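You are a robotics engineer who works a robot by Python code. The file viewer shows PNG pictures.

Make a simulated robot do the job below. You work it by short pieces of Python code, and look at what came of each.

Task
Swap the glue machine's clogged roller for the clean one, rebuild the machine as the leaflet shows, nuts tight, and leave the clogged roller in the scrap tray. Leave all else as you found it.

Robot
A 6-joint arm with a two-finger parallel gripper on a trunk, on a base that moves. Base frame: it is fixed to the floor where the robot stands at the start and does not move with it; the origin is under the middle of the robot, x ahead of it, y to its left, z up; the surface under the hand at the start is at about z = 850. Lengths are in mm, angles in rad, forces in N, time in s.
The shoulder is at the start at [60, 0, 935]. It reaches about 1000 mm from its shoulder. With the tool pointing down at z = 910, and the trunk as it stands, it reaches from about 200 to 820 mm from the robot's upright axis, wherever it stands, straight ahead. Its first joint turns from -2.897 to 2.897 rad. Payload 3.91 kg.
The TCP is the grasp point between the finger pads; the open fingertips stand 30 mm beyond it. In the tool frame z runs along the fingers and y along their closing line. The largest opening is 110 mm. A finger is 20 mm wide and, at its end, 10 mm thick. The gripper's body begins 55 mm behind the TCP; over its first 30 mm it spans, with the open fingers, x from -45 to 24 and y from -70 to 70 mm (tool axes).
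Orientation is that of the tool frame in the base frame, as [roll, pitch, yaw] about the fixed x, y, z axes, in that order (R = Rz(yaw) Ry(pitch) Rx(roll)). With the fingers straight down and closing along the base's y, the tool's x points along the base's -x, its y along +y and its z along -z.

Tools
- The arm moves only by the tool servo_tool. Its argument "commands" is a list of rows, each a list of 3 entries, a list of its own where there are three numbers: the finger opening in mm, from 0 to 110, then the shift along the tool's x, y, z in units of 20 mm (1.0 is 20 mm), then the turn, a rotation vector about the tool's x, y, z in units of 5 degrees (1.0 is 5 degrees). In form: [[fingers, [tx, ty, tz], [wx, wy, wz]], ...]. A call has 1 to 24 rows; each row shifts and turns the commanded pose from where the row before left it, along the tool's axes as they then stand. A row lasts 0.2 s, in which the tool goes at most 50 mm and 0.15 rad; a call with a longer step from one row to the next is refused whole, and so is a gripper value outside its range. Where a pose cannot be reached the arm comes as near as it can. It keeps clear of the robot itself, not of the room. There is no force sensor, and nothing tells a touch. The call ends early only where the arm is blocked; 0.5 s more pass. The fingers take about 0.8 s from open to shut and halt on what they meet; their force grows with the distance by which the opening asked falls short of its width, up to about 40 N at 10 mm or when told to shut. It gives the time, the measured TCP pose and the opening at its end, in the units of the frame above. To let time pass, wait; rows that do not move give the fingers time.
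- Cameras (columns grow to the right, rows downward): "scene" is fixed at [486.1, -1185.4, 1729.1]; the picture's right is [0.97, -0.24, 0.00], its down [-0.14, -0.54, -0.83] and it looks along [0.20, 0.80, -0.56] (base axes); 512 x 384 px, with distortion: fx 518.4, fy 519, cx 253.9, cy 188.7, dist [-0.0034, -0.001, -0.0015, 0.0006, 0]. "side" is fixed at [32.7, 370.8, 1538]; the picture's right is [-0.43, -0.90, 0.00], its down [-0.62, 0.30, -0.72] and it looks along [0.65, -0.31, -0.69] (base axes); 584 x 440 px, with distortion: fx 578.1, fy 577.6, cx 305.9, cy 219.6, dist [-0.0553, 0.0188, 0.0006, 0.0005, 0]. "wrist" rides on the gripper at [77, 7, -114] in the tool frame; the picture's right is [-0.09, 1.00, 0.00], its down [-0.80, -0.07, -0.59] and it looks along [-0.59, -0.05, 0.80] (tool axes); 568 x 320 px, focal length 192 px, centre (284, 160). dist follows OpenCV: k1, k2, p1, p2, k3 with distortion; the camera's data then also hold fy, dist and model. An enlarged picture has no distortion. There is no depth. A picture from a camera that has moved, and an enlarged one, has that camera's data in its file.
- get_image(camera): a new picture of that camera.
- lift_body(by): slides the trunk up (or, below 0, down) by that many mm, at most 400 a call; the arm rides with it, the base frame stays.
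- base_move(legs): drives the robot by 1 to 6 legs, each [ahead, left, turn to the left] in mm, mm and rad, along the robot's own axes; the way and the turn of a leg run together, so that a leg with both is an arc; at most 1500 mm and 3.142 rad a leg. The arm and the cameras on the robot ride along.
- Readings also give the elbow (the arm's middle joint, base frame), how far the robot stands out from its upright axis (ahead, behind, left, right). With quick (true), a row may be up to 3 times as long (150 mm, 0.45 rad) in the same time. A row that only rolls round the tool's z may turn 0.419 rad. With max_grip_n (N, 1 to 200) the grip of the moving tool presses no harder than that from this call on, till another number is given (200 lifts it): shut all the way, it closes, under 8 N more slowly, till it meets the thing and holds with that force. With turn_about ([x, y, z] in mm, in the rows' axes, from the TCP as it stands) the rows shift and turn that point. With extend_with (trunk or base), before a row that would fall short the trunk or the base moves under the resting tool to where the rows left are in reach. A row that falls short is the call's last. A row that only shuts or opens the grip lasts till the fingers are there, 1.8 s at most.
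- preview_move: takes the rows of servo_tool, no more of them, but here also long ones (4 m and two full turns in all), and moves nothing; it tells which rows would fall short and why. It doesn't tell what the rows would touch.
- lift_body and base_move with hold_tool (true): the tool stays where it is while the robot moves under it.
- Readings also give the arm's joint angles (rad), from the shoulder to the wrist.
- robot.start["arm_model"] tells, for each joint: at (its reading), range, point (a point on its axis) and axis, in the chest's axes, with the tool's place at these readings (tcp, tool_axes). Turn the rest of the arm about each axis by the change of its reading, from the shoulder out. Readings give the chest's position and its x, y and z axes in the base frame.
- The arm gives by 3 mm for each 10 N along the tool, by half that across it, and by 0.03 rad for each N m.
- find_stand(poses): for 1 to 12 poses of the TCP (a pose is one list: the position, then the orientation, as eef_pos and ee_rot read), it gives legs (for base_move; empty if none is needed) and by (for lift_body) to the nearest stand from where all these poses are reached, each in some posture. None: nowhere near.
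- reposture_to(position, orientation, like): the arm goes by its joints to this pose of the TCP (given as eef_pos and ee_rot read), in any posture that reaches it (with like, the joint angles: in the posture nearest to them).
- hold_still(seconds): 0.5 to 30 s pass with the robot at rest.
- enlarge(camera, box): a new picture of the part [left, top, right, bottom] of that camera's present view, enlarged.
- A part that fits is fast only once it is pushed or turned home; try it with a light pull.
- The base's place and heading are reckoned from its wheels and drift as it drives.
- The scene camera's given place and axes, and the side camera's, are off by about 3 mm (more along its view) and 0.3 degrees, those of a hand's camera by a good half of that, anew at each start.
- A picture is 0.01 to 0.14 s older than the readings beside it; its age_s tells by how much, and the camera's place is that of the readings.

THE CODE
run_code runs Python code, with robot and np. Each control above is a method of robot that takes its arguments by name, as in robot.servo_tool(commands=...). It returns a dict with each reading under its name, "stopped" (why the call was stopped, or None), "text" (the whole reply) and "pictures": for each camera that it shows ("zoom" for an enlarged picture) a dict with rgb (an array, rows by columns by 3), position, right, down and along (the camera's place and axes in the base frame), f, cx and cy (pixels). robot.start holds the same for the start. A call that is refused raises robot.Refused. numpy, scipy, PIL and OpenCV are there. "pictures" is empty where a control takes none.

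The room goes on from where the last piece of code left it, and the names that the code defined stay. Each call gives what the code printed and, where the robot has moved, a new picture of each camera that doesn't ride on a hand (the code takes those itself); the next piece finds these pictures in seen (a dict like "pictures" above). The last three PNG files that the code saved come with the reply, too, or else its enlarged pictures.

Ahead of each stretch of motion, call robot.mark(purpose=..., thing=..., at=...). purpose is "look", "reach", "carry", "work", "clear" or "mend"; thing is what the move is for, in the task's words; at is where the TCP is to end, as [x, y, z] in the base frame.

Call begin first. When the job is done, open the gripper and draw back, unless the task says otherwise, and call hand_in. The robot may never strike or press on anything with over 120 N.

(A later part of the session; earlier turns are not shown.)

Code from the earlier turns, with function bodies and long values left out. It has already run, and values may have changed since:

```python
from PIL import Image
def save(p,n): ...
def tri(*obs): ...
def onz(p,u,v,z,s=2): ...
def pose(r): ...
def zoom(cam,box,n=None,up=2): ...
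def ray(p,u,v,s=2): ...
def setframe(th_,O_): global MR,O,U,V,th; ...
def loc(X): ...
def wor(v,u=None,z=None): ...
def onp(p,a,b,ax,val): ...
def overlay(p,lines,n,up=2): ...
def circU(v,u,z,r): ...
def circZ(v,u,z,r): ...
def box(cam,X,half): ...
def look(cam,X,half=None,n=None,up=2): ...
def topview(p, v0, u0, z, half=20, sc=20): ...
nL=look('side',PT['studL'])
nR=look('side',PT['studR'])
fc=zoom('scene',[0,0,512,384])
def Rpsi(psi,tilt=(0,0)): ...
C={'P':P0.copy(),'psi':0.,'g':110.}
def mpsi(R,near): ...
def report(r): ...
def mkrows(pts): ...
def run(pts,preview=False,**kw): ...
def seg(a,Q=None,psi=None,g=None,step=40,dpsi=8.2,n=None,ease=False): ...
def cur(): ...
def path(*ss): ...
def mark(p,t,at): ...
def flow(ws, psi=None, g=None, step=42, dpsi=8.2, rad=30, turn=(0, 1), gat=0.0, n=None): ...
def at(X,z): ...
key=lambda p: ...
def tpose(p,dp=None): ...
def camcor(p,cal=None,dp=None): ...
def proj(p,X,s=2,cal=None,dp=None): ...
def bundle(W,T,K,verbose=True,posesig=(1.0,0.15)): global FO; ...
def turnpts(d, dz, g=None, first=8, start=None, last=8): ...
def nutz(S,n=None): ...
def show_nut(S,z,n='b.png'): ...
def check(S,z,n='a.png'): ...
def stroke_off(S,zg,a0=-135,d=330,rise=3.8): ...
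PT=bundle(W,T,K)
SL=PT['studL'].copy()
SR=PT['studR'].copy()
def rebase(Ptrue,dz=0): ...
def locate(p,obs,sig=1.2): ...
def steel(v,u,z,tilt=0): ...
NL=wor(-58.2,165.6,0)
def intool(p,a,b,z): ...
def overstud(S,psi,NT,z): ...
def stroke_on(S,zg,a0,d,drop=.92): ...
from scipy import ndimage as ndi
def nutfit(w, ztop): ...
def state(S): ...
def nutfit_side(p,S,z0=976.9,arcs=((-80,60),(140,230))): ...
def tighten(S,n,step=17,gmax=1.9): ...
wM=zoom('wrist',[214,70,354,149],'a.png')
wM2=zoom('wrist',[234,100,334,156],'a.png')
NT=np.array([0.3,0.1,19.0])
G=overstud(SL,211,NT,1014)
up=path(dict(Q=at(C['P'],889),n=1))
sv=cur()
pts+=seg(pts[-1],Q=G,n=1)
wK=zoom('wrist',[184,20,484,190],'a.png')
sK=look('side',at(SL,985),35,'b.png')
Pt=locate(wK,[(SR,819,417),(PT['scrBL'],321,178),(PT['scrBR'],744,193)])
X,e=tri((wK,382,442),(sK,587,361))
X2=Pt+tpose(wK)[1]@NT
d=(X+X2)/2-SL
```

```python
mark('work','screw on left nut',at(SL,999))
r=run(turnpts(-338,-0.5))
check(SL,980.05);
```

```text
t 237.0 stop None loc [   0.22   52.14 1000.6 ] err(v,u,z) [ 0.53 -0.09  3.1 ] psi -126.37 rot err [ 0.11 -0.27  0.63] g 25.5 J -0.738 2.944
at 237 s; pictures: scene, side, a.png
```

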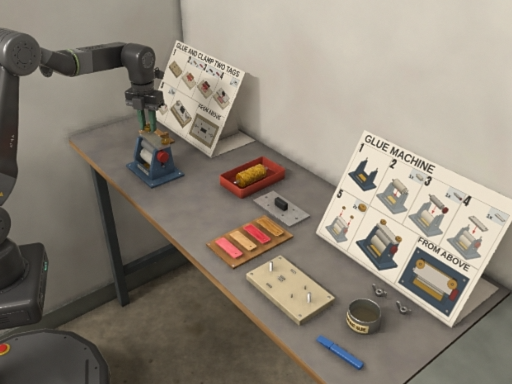

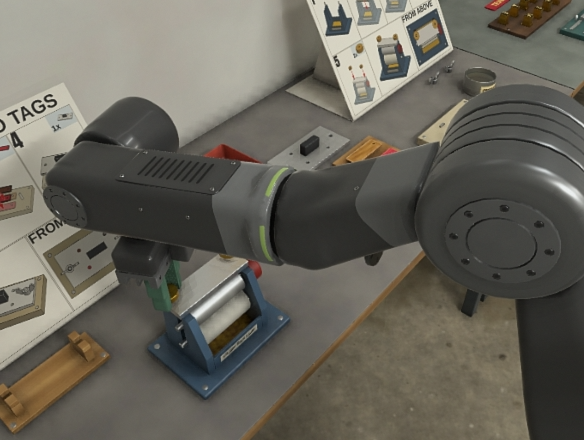

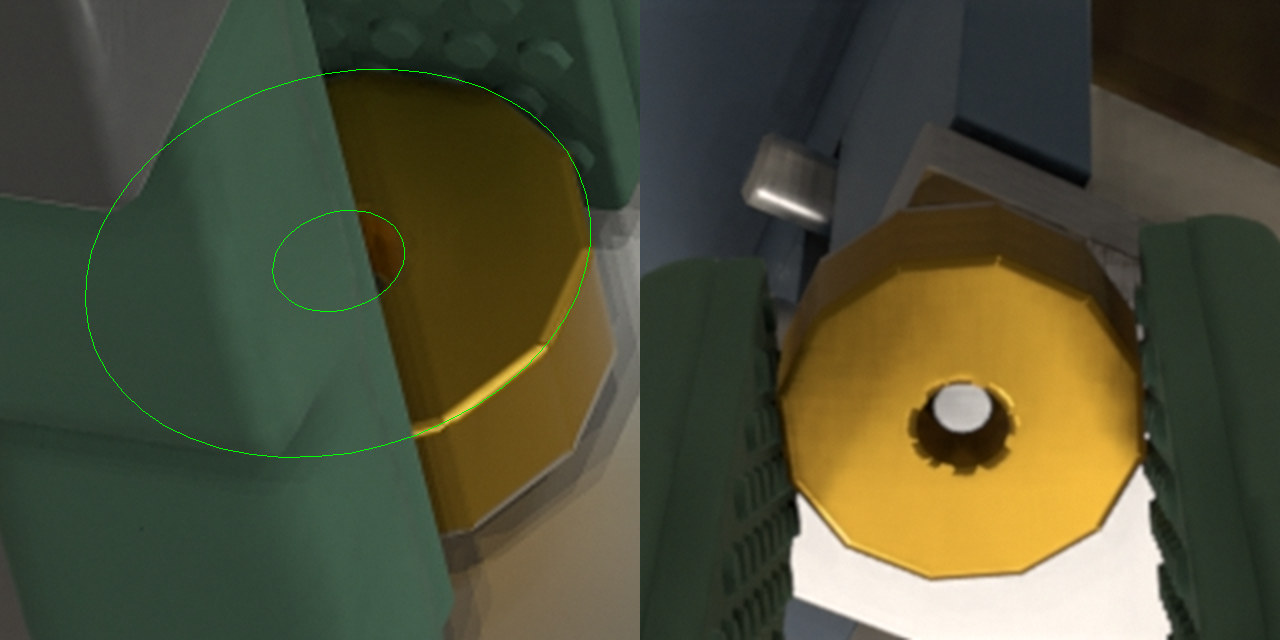

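```python
mark('work','screw on left nut',at(SL,997))
for i in range(3):
    r=stroke_on(SL,999.3-.94*i,212,339,drop=.94)
    if abs(mpsi(pose(r)[1],C['psi'])-C['psi'])>1.2: break
check(SL,980.05-.94*(i+1));state(SL)
```

```text
t 241.8 stop None loc [  -0.46   51.13 1000.4 ] err(v,u,z) [-0.15 -1.1   1.1 ] psi 212.31 rot err [-0.2  -0.03  0.31] g 24.0 J -0.74 -2.965
t 245.4 stop None loc [  0.93  52.48 997.9 ] err(v,u,z) [ 1.24  0.25 -0.46] psi -126.94 rot err [-0.13 -0.07  0.06] g 23.9 J -0.738 2.957
t 250.4 stop None loc [ -0.12  52.85 997.2 ] err(v,u,z) [ 0.19  0.62 -1.16] psi 212.14 rot err [-0.28  0.14  0.14] g 25.9 J -0.74 -2.965
t 254.0 stop None loc [ -0.33  52.61 997.9 ] err(v,u,z) [-0.02  0.39  0.48] psi -126.83 rot err [-0.08 -0.17  0.17] g 25.9 J -0.738 2.953
t 259.0 stop None loc [ -0.46  52.56 998.1 ] err(v,u,z) [-0.16  0.34  0.68] psi 212.43 rot err [-0.15  0.04  0.43] g 24.2 J -0.738 -2.969
t 262.7 stop None loc [ -0.69  51.35 996.9 ] err(v,u,z) [-0.38 -0.88  0.42] psi -127.06 rot err [-0.19  0.03 -0.06] g 24.2 J -0.738 2.955
   aim -127.0 hand -127.06 nut rel 7.9  nut flats at 0.8 mod 30; g 24.2 [-1.25 -0.03  7.87 12.85]
at 263 s; pictures: scene, side, a.png
```

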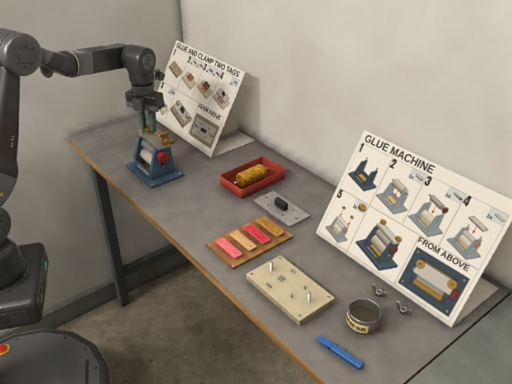

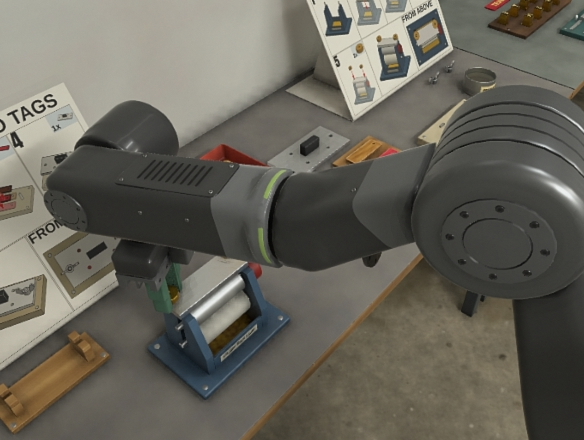

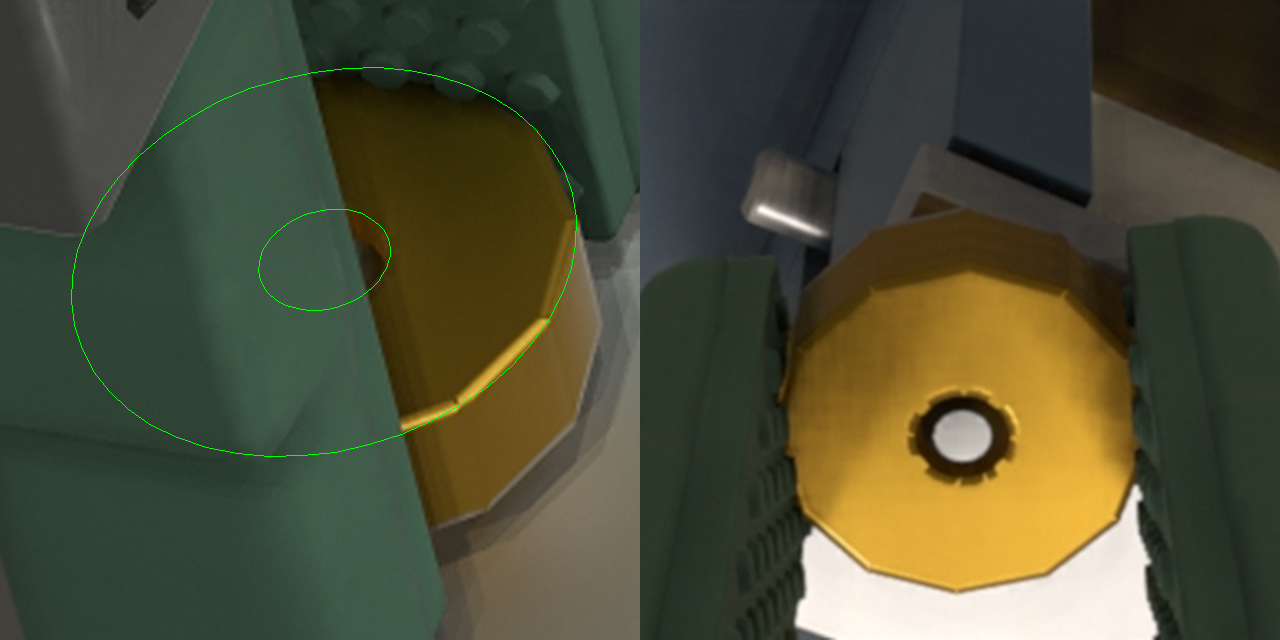

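```python
mark('work','tighten left nut',at(SL,996))
r=stroke_on(SL,996.0,211,0);state(SL)
r=run(turnpts(-255,-.6,last=16));
tighten(SL,4,step=20.5)
check(SL,976.6);
```

```text
t 267.2 stop None loc [ -1.95  51.7  995.7 ] err(v,u,z) [-1.64 -0.52 -0.3 ] psi 211.40 rot err [-0.12  0.27  0.4 ] g 26.0 J -0.738 -2.951
   aim 211.0 hand 211.40 nut rel -0.1  nut flats at 1.3 mod 30; g 26.0 [-0.66  0.09 -0.05 12.83]
t 270.2 stop None loc [  0.37  52.95 995.2 ] err(v,u,z) [ 0.68  0.73 -0.2 ] psi -43.29 rot err [-0.07  0.01  0.71] g 24.0 J -0.738 1.492
   aim -44.0 hand -43.29 nut rel -6.8  nut flats at 9.9 mod 30; g 24.0 [-0.07  0.09 -6.77 13.12]
t 270.8 stop None loc [  0.24  52.9  995.2 ] err(v,u,z) [ 0.55  0.68 -0.2 ] psi -63.46 rot err [-0.12  0.26  1.04] g 24.2 J -0.738 1.845
   aim -64.5 hand -63.46 nut rel -6.7  nut flats at 19.8 mod 30; g 24.2 [-0.04  0.07 -6.73 13.08]
   lag 0.0 give 1.04
t 271.3 stop None loc [  0.15  52.94 995.2 ] err(v,u,z) [ 0.46  0.72 -0.2 ] psi -84.37 rot err [-0.11  0.2   0.63] g 24.2 J -0.738 2.21
   aim -85.0 hand -84.37 nut rel -5.2  nut flats at 0.4 mod 30; g 24.2 [-0.48  0.01 -5.19 12.73]
   lag 1.5 give 0.63
t 272.3 stop None loc [  0.27  53.22 995.1 ] err(v,u,z) [ 0.58  0.99 -0.3 ] psi -104.37 rot err [-0.16  0.17  1.13] g 24.4 J -0.738 2.56
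   aim -105.5 hand -104.37 nut rel -3.9  nut flats at 11.7 mod 30; g 24.4 [-0.73  0.01 -3.91 12.73]
   lag 1.3 give 1.13
t 273.4 stop None loc [  1.33  53.61 994.9 ] err(v,u,z) [ 1.64  1.39 -0.5 ] psi -125.34 rot err [-0.01  0.19  0.66] g 25.7 J -0.737 2.925
   aim -126.0 hand -125.34 nut rel 13.4  nut flats at 8.1 mod 30; g 25.7 [-1.15  0.04 13.43 12.74]
   lag 17.3 give 0.66
at 273 s; pictures: scene, side, a.png
```

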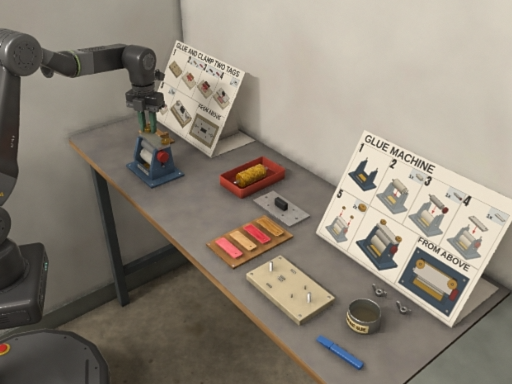

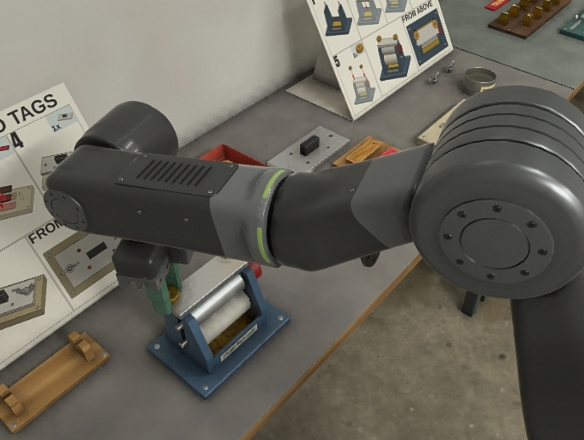

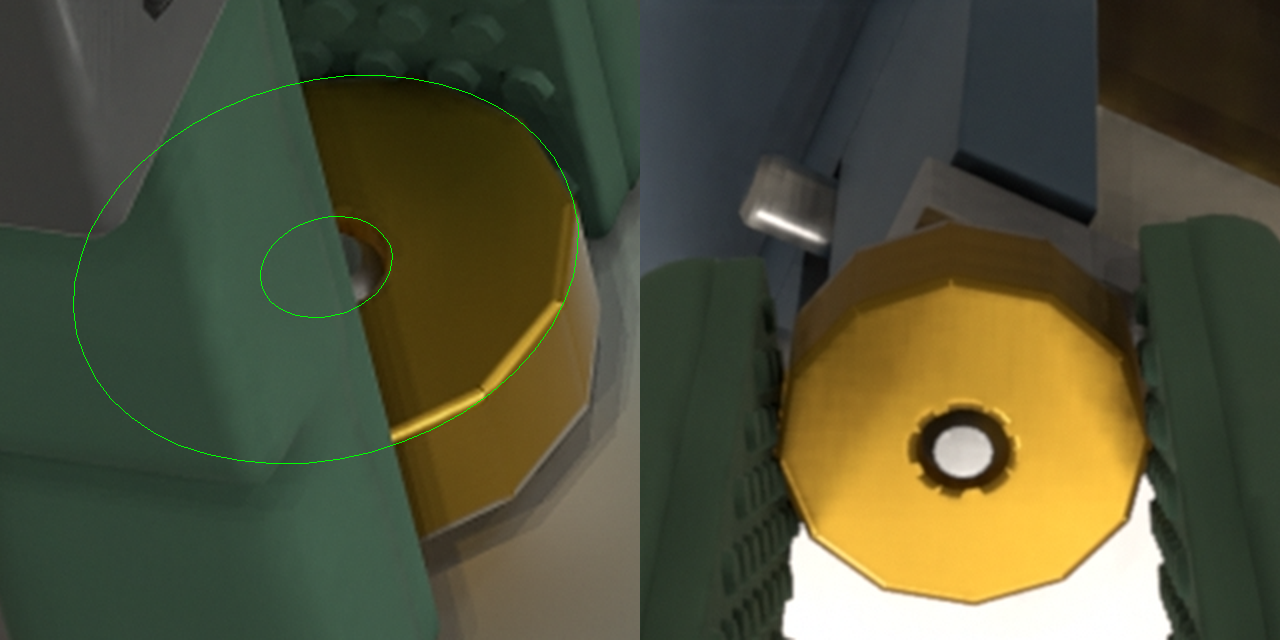

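```python
END=wor(-130,-120,1110)
mark('clear','glue machine',END)
pts=path(dict(g=50))
sv=cur();C['g']=50
pts+=flow([at(SL,1075),END],psi=-75,g=110,turn=(.25,1),rad=45,gat=.2)
C['g']=sv[2]
r=run(pts)
f1=zoom('side',[135,230,305,405],'a.png');f2=zoom('scene',[115,115,200,190],'b.png')
eL=look('side',PT['studL']);eR=look('side',PT['studR'])
print('nut tops, start and now: L',nutfit_side(nL,SL,arcs=((-60,60),(150,240))),nutfit_side(eL,SL,arcs=((-60,60),(150,240))),'R',nutfit_side(nR,SR,arcs=((-60,60),(150,240))),nutfit_side(eR,SR,arcs=((-60,60),(150,240))))
im=np.vstack([np.hstack([topview(a,0,u,976.9,6,36),topview(b,0,u,976.9,6,36)]) for a,b,u in((nL,eL,52.16),(nR,eR,-52.16))]).copy()
for k in(216,648): im[k,:]=(0,255,0);im[:,k]=(0,255,0)
Image.fromarray(im).save('c.png')
```

```text
t 277.1 stop None loc [-127.96 -123.23 1108.1 ] err(v,u,z) [ 2.04 -3.23 -1.9 ] psi -74.75 rot err [-0.22  0.07  0.25] g 109.8 J -0.429 1.737
nut tops, start and now: L (np.float64(976.4399999999995), np.float64(21.0)) (np.float64(977.0699999999989), np.float64(13.5)) R (np.float64(976.5299999999994), np.float64(21.0)) (np.float64(976.2899999999996), np.float64(11.5))
at 277 s; pictures: scene, side, a.png, b.png, c.png
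```

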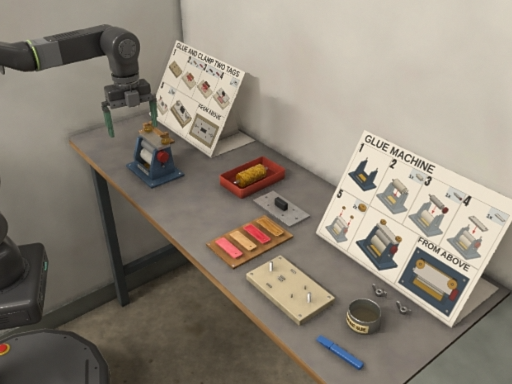

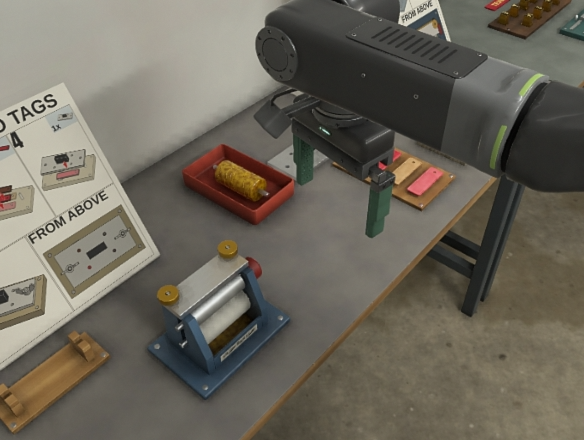

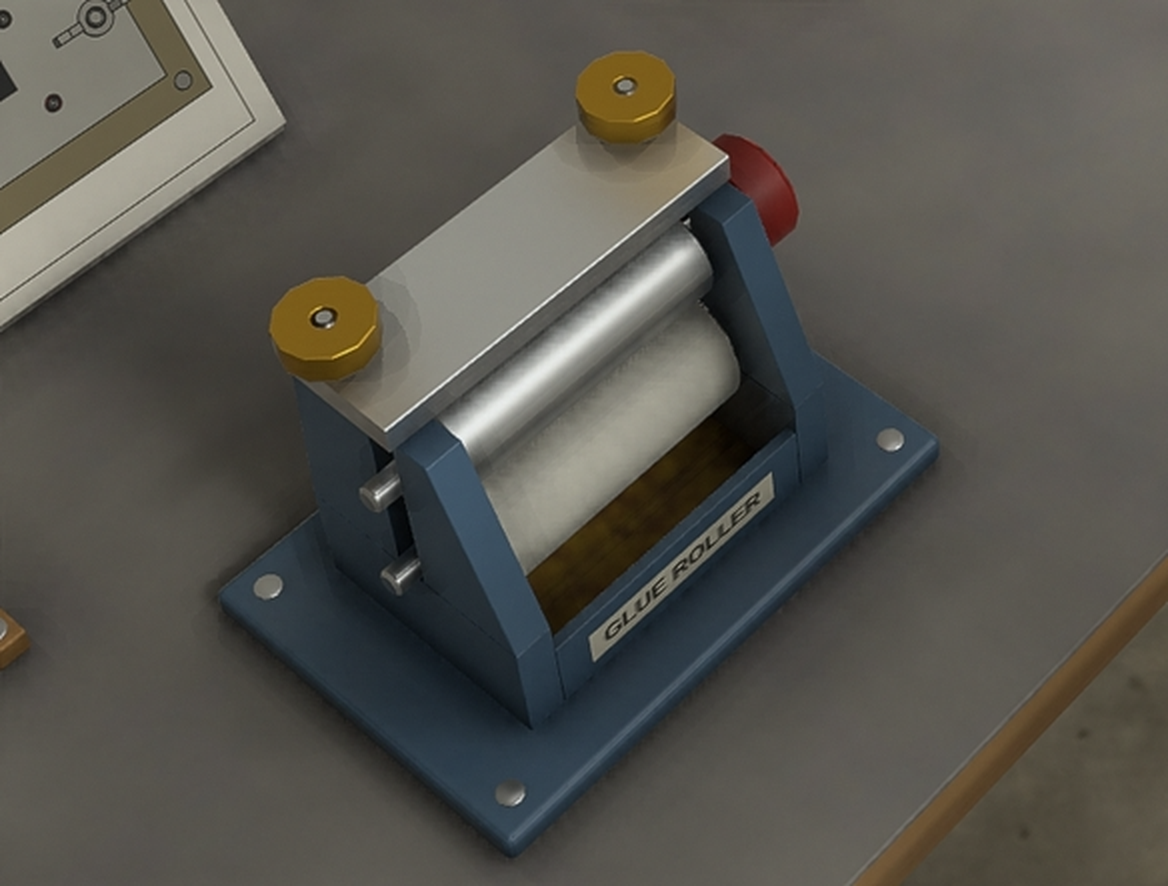

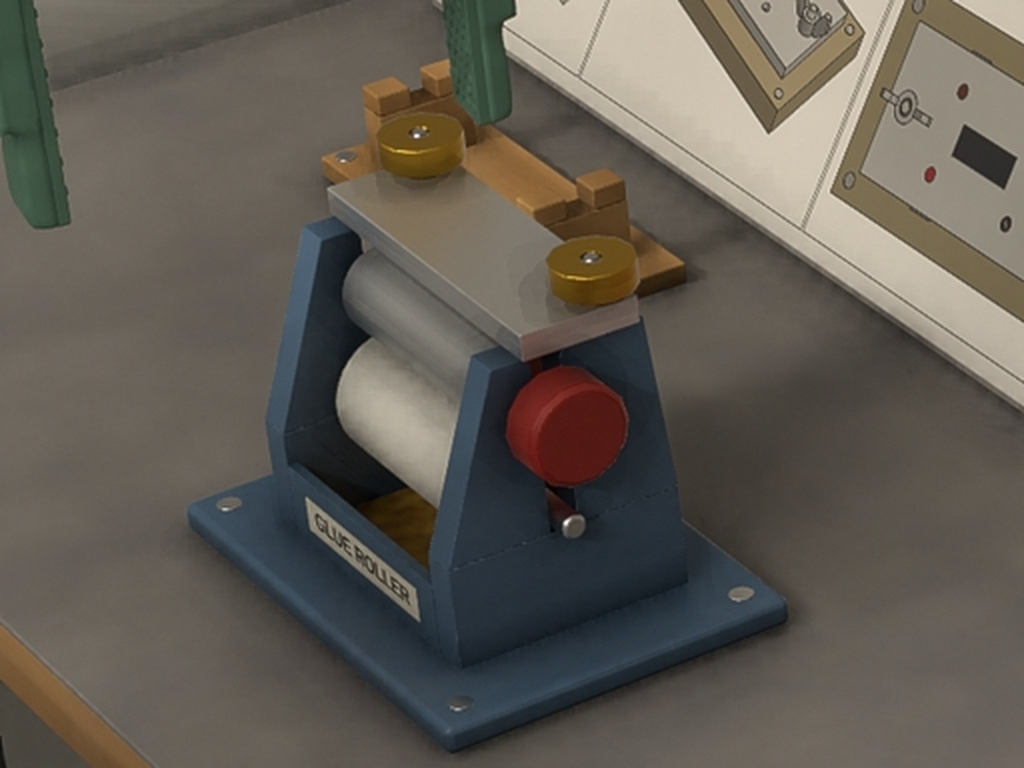

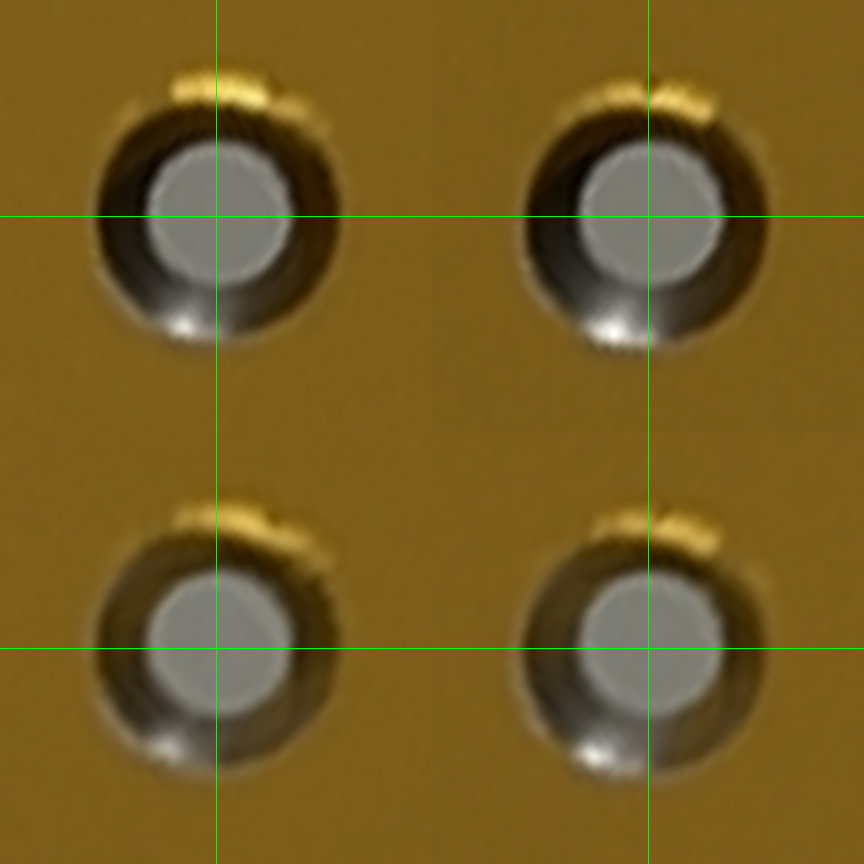

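```python
def ring(p,u):
    g=ndi.gaussian_filter(p['rgb'].astype(float),(0.7,0.7,0));G=np.sqrt((ndi.sobel(g,0)**2+ndi.sobel(g,1)**2).sum(2))**.5
    def sc(z,rr):
        q=proj(p,np.array(circZ(0,u,z,rr)),1)-.5;return -ndi.map_coordinates(G,[q[:,1],q[:,0]],order=1).mean()
    return np.round(min((sc(z,rr),z,rr) for z in np.arange(976,978,.02) for rr in(3.3,3.4,3.5))[1:],2)
print('L',ring(nL,52.16),ring(eL,52.16),'R',ring(nR,-52.16),ring(eR,-52.16))
zoom('side',[170,130,310,235],'a.png')
fc2=zoom('scene',[0,0,512,384])
A=fc['rgb'].astype(float);B=fc2['rgb'].astype(float);B*=np.median(A/(B+1e-3))
D=np.clip(np.abs(ndi.gaussian_filter(A-B,(.7,.7,0))).max(2)*5,0,255).astype(np.uint8)
Image.fromarray(np.hstack([fc2['rgb'],np.dstack([D]*3)])).save('b.png')
```

```text
L [976.82   3.3 ] [976.62   3.3 ] R [976.92   3.3 ] [976.64   3.3 ]
at 277 s; pictures: a.png, b.png
```

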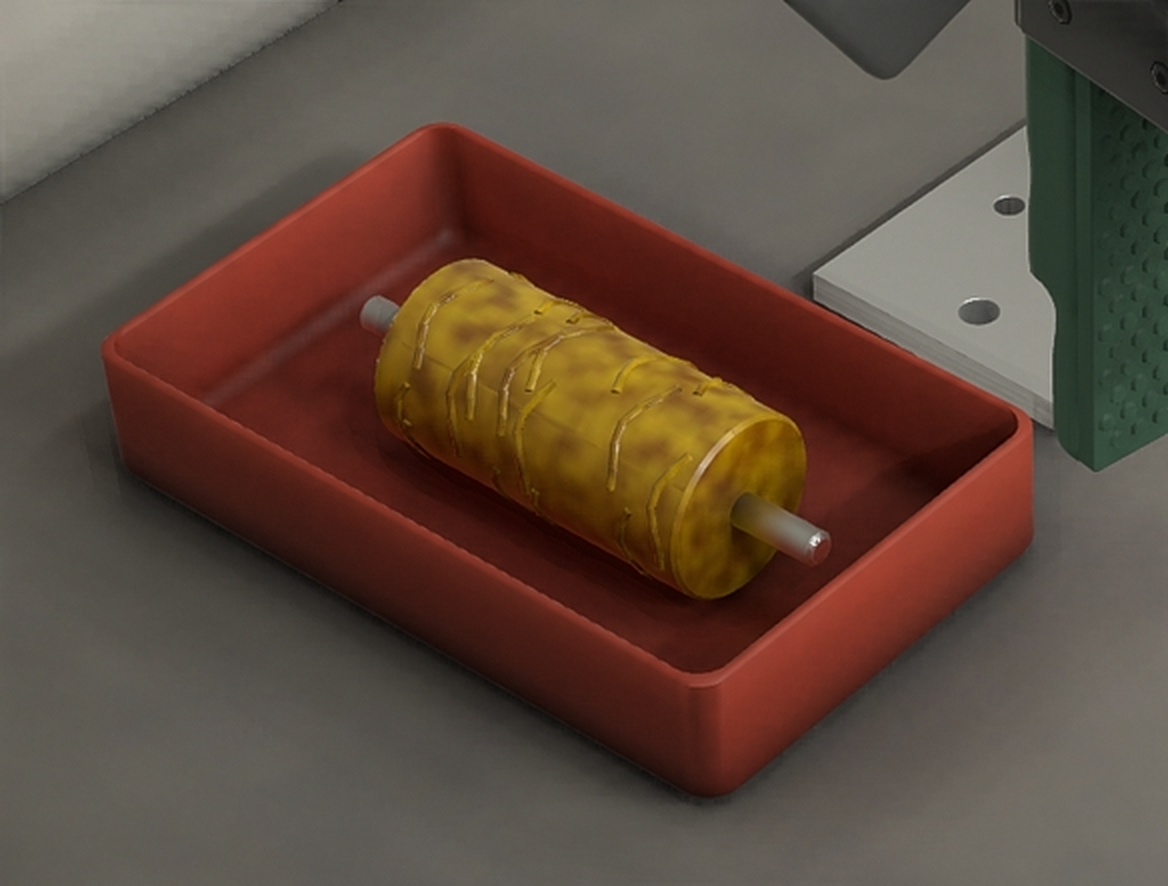

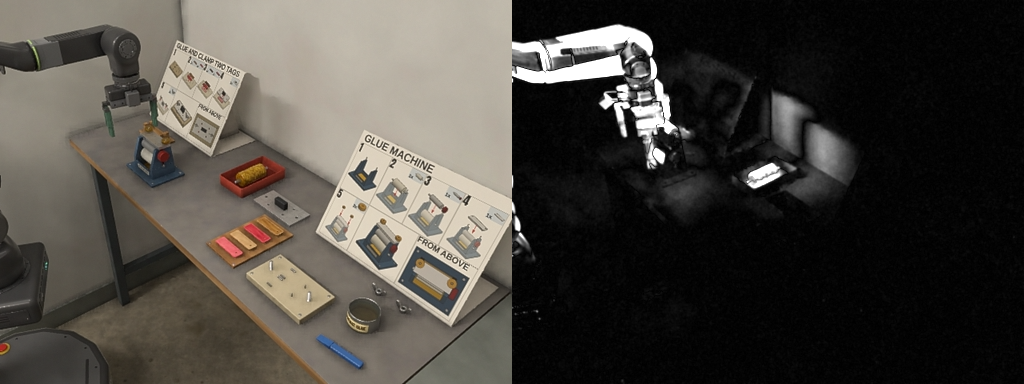

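Request:
hand_in()

```text
Handed in.
```

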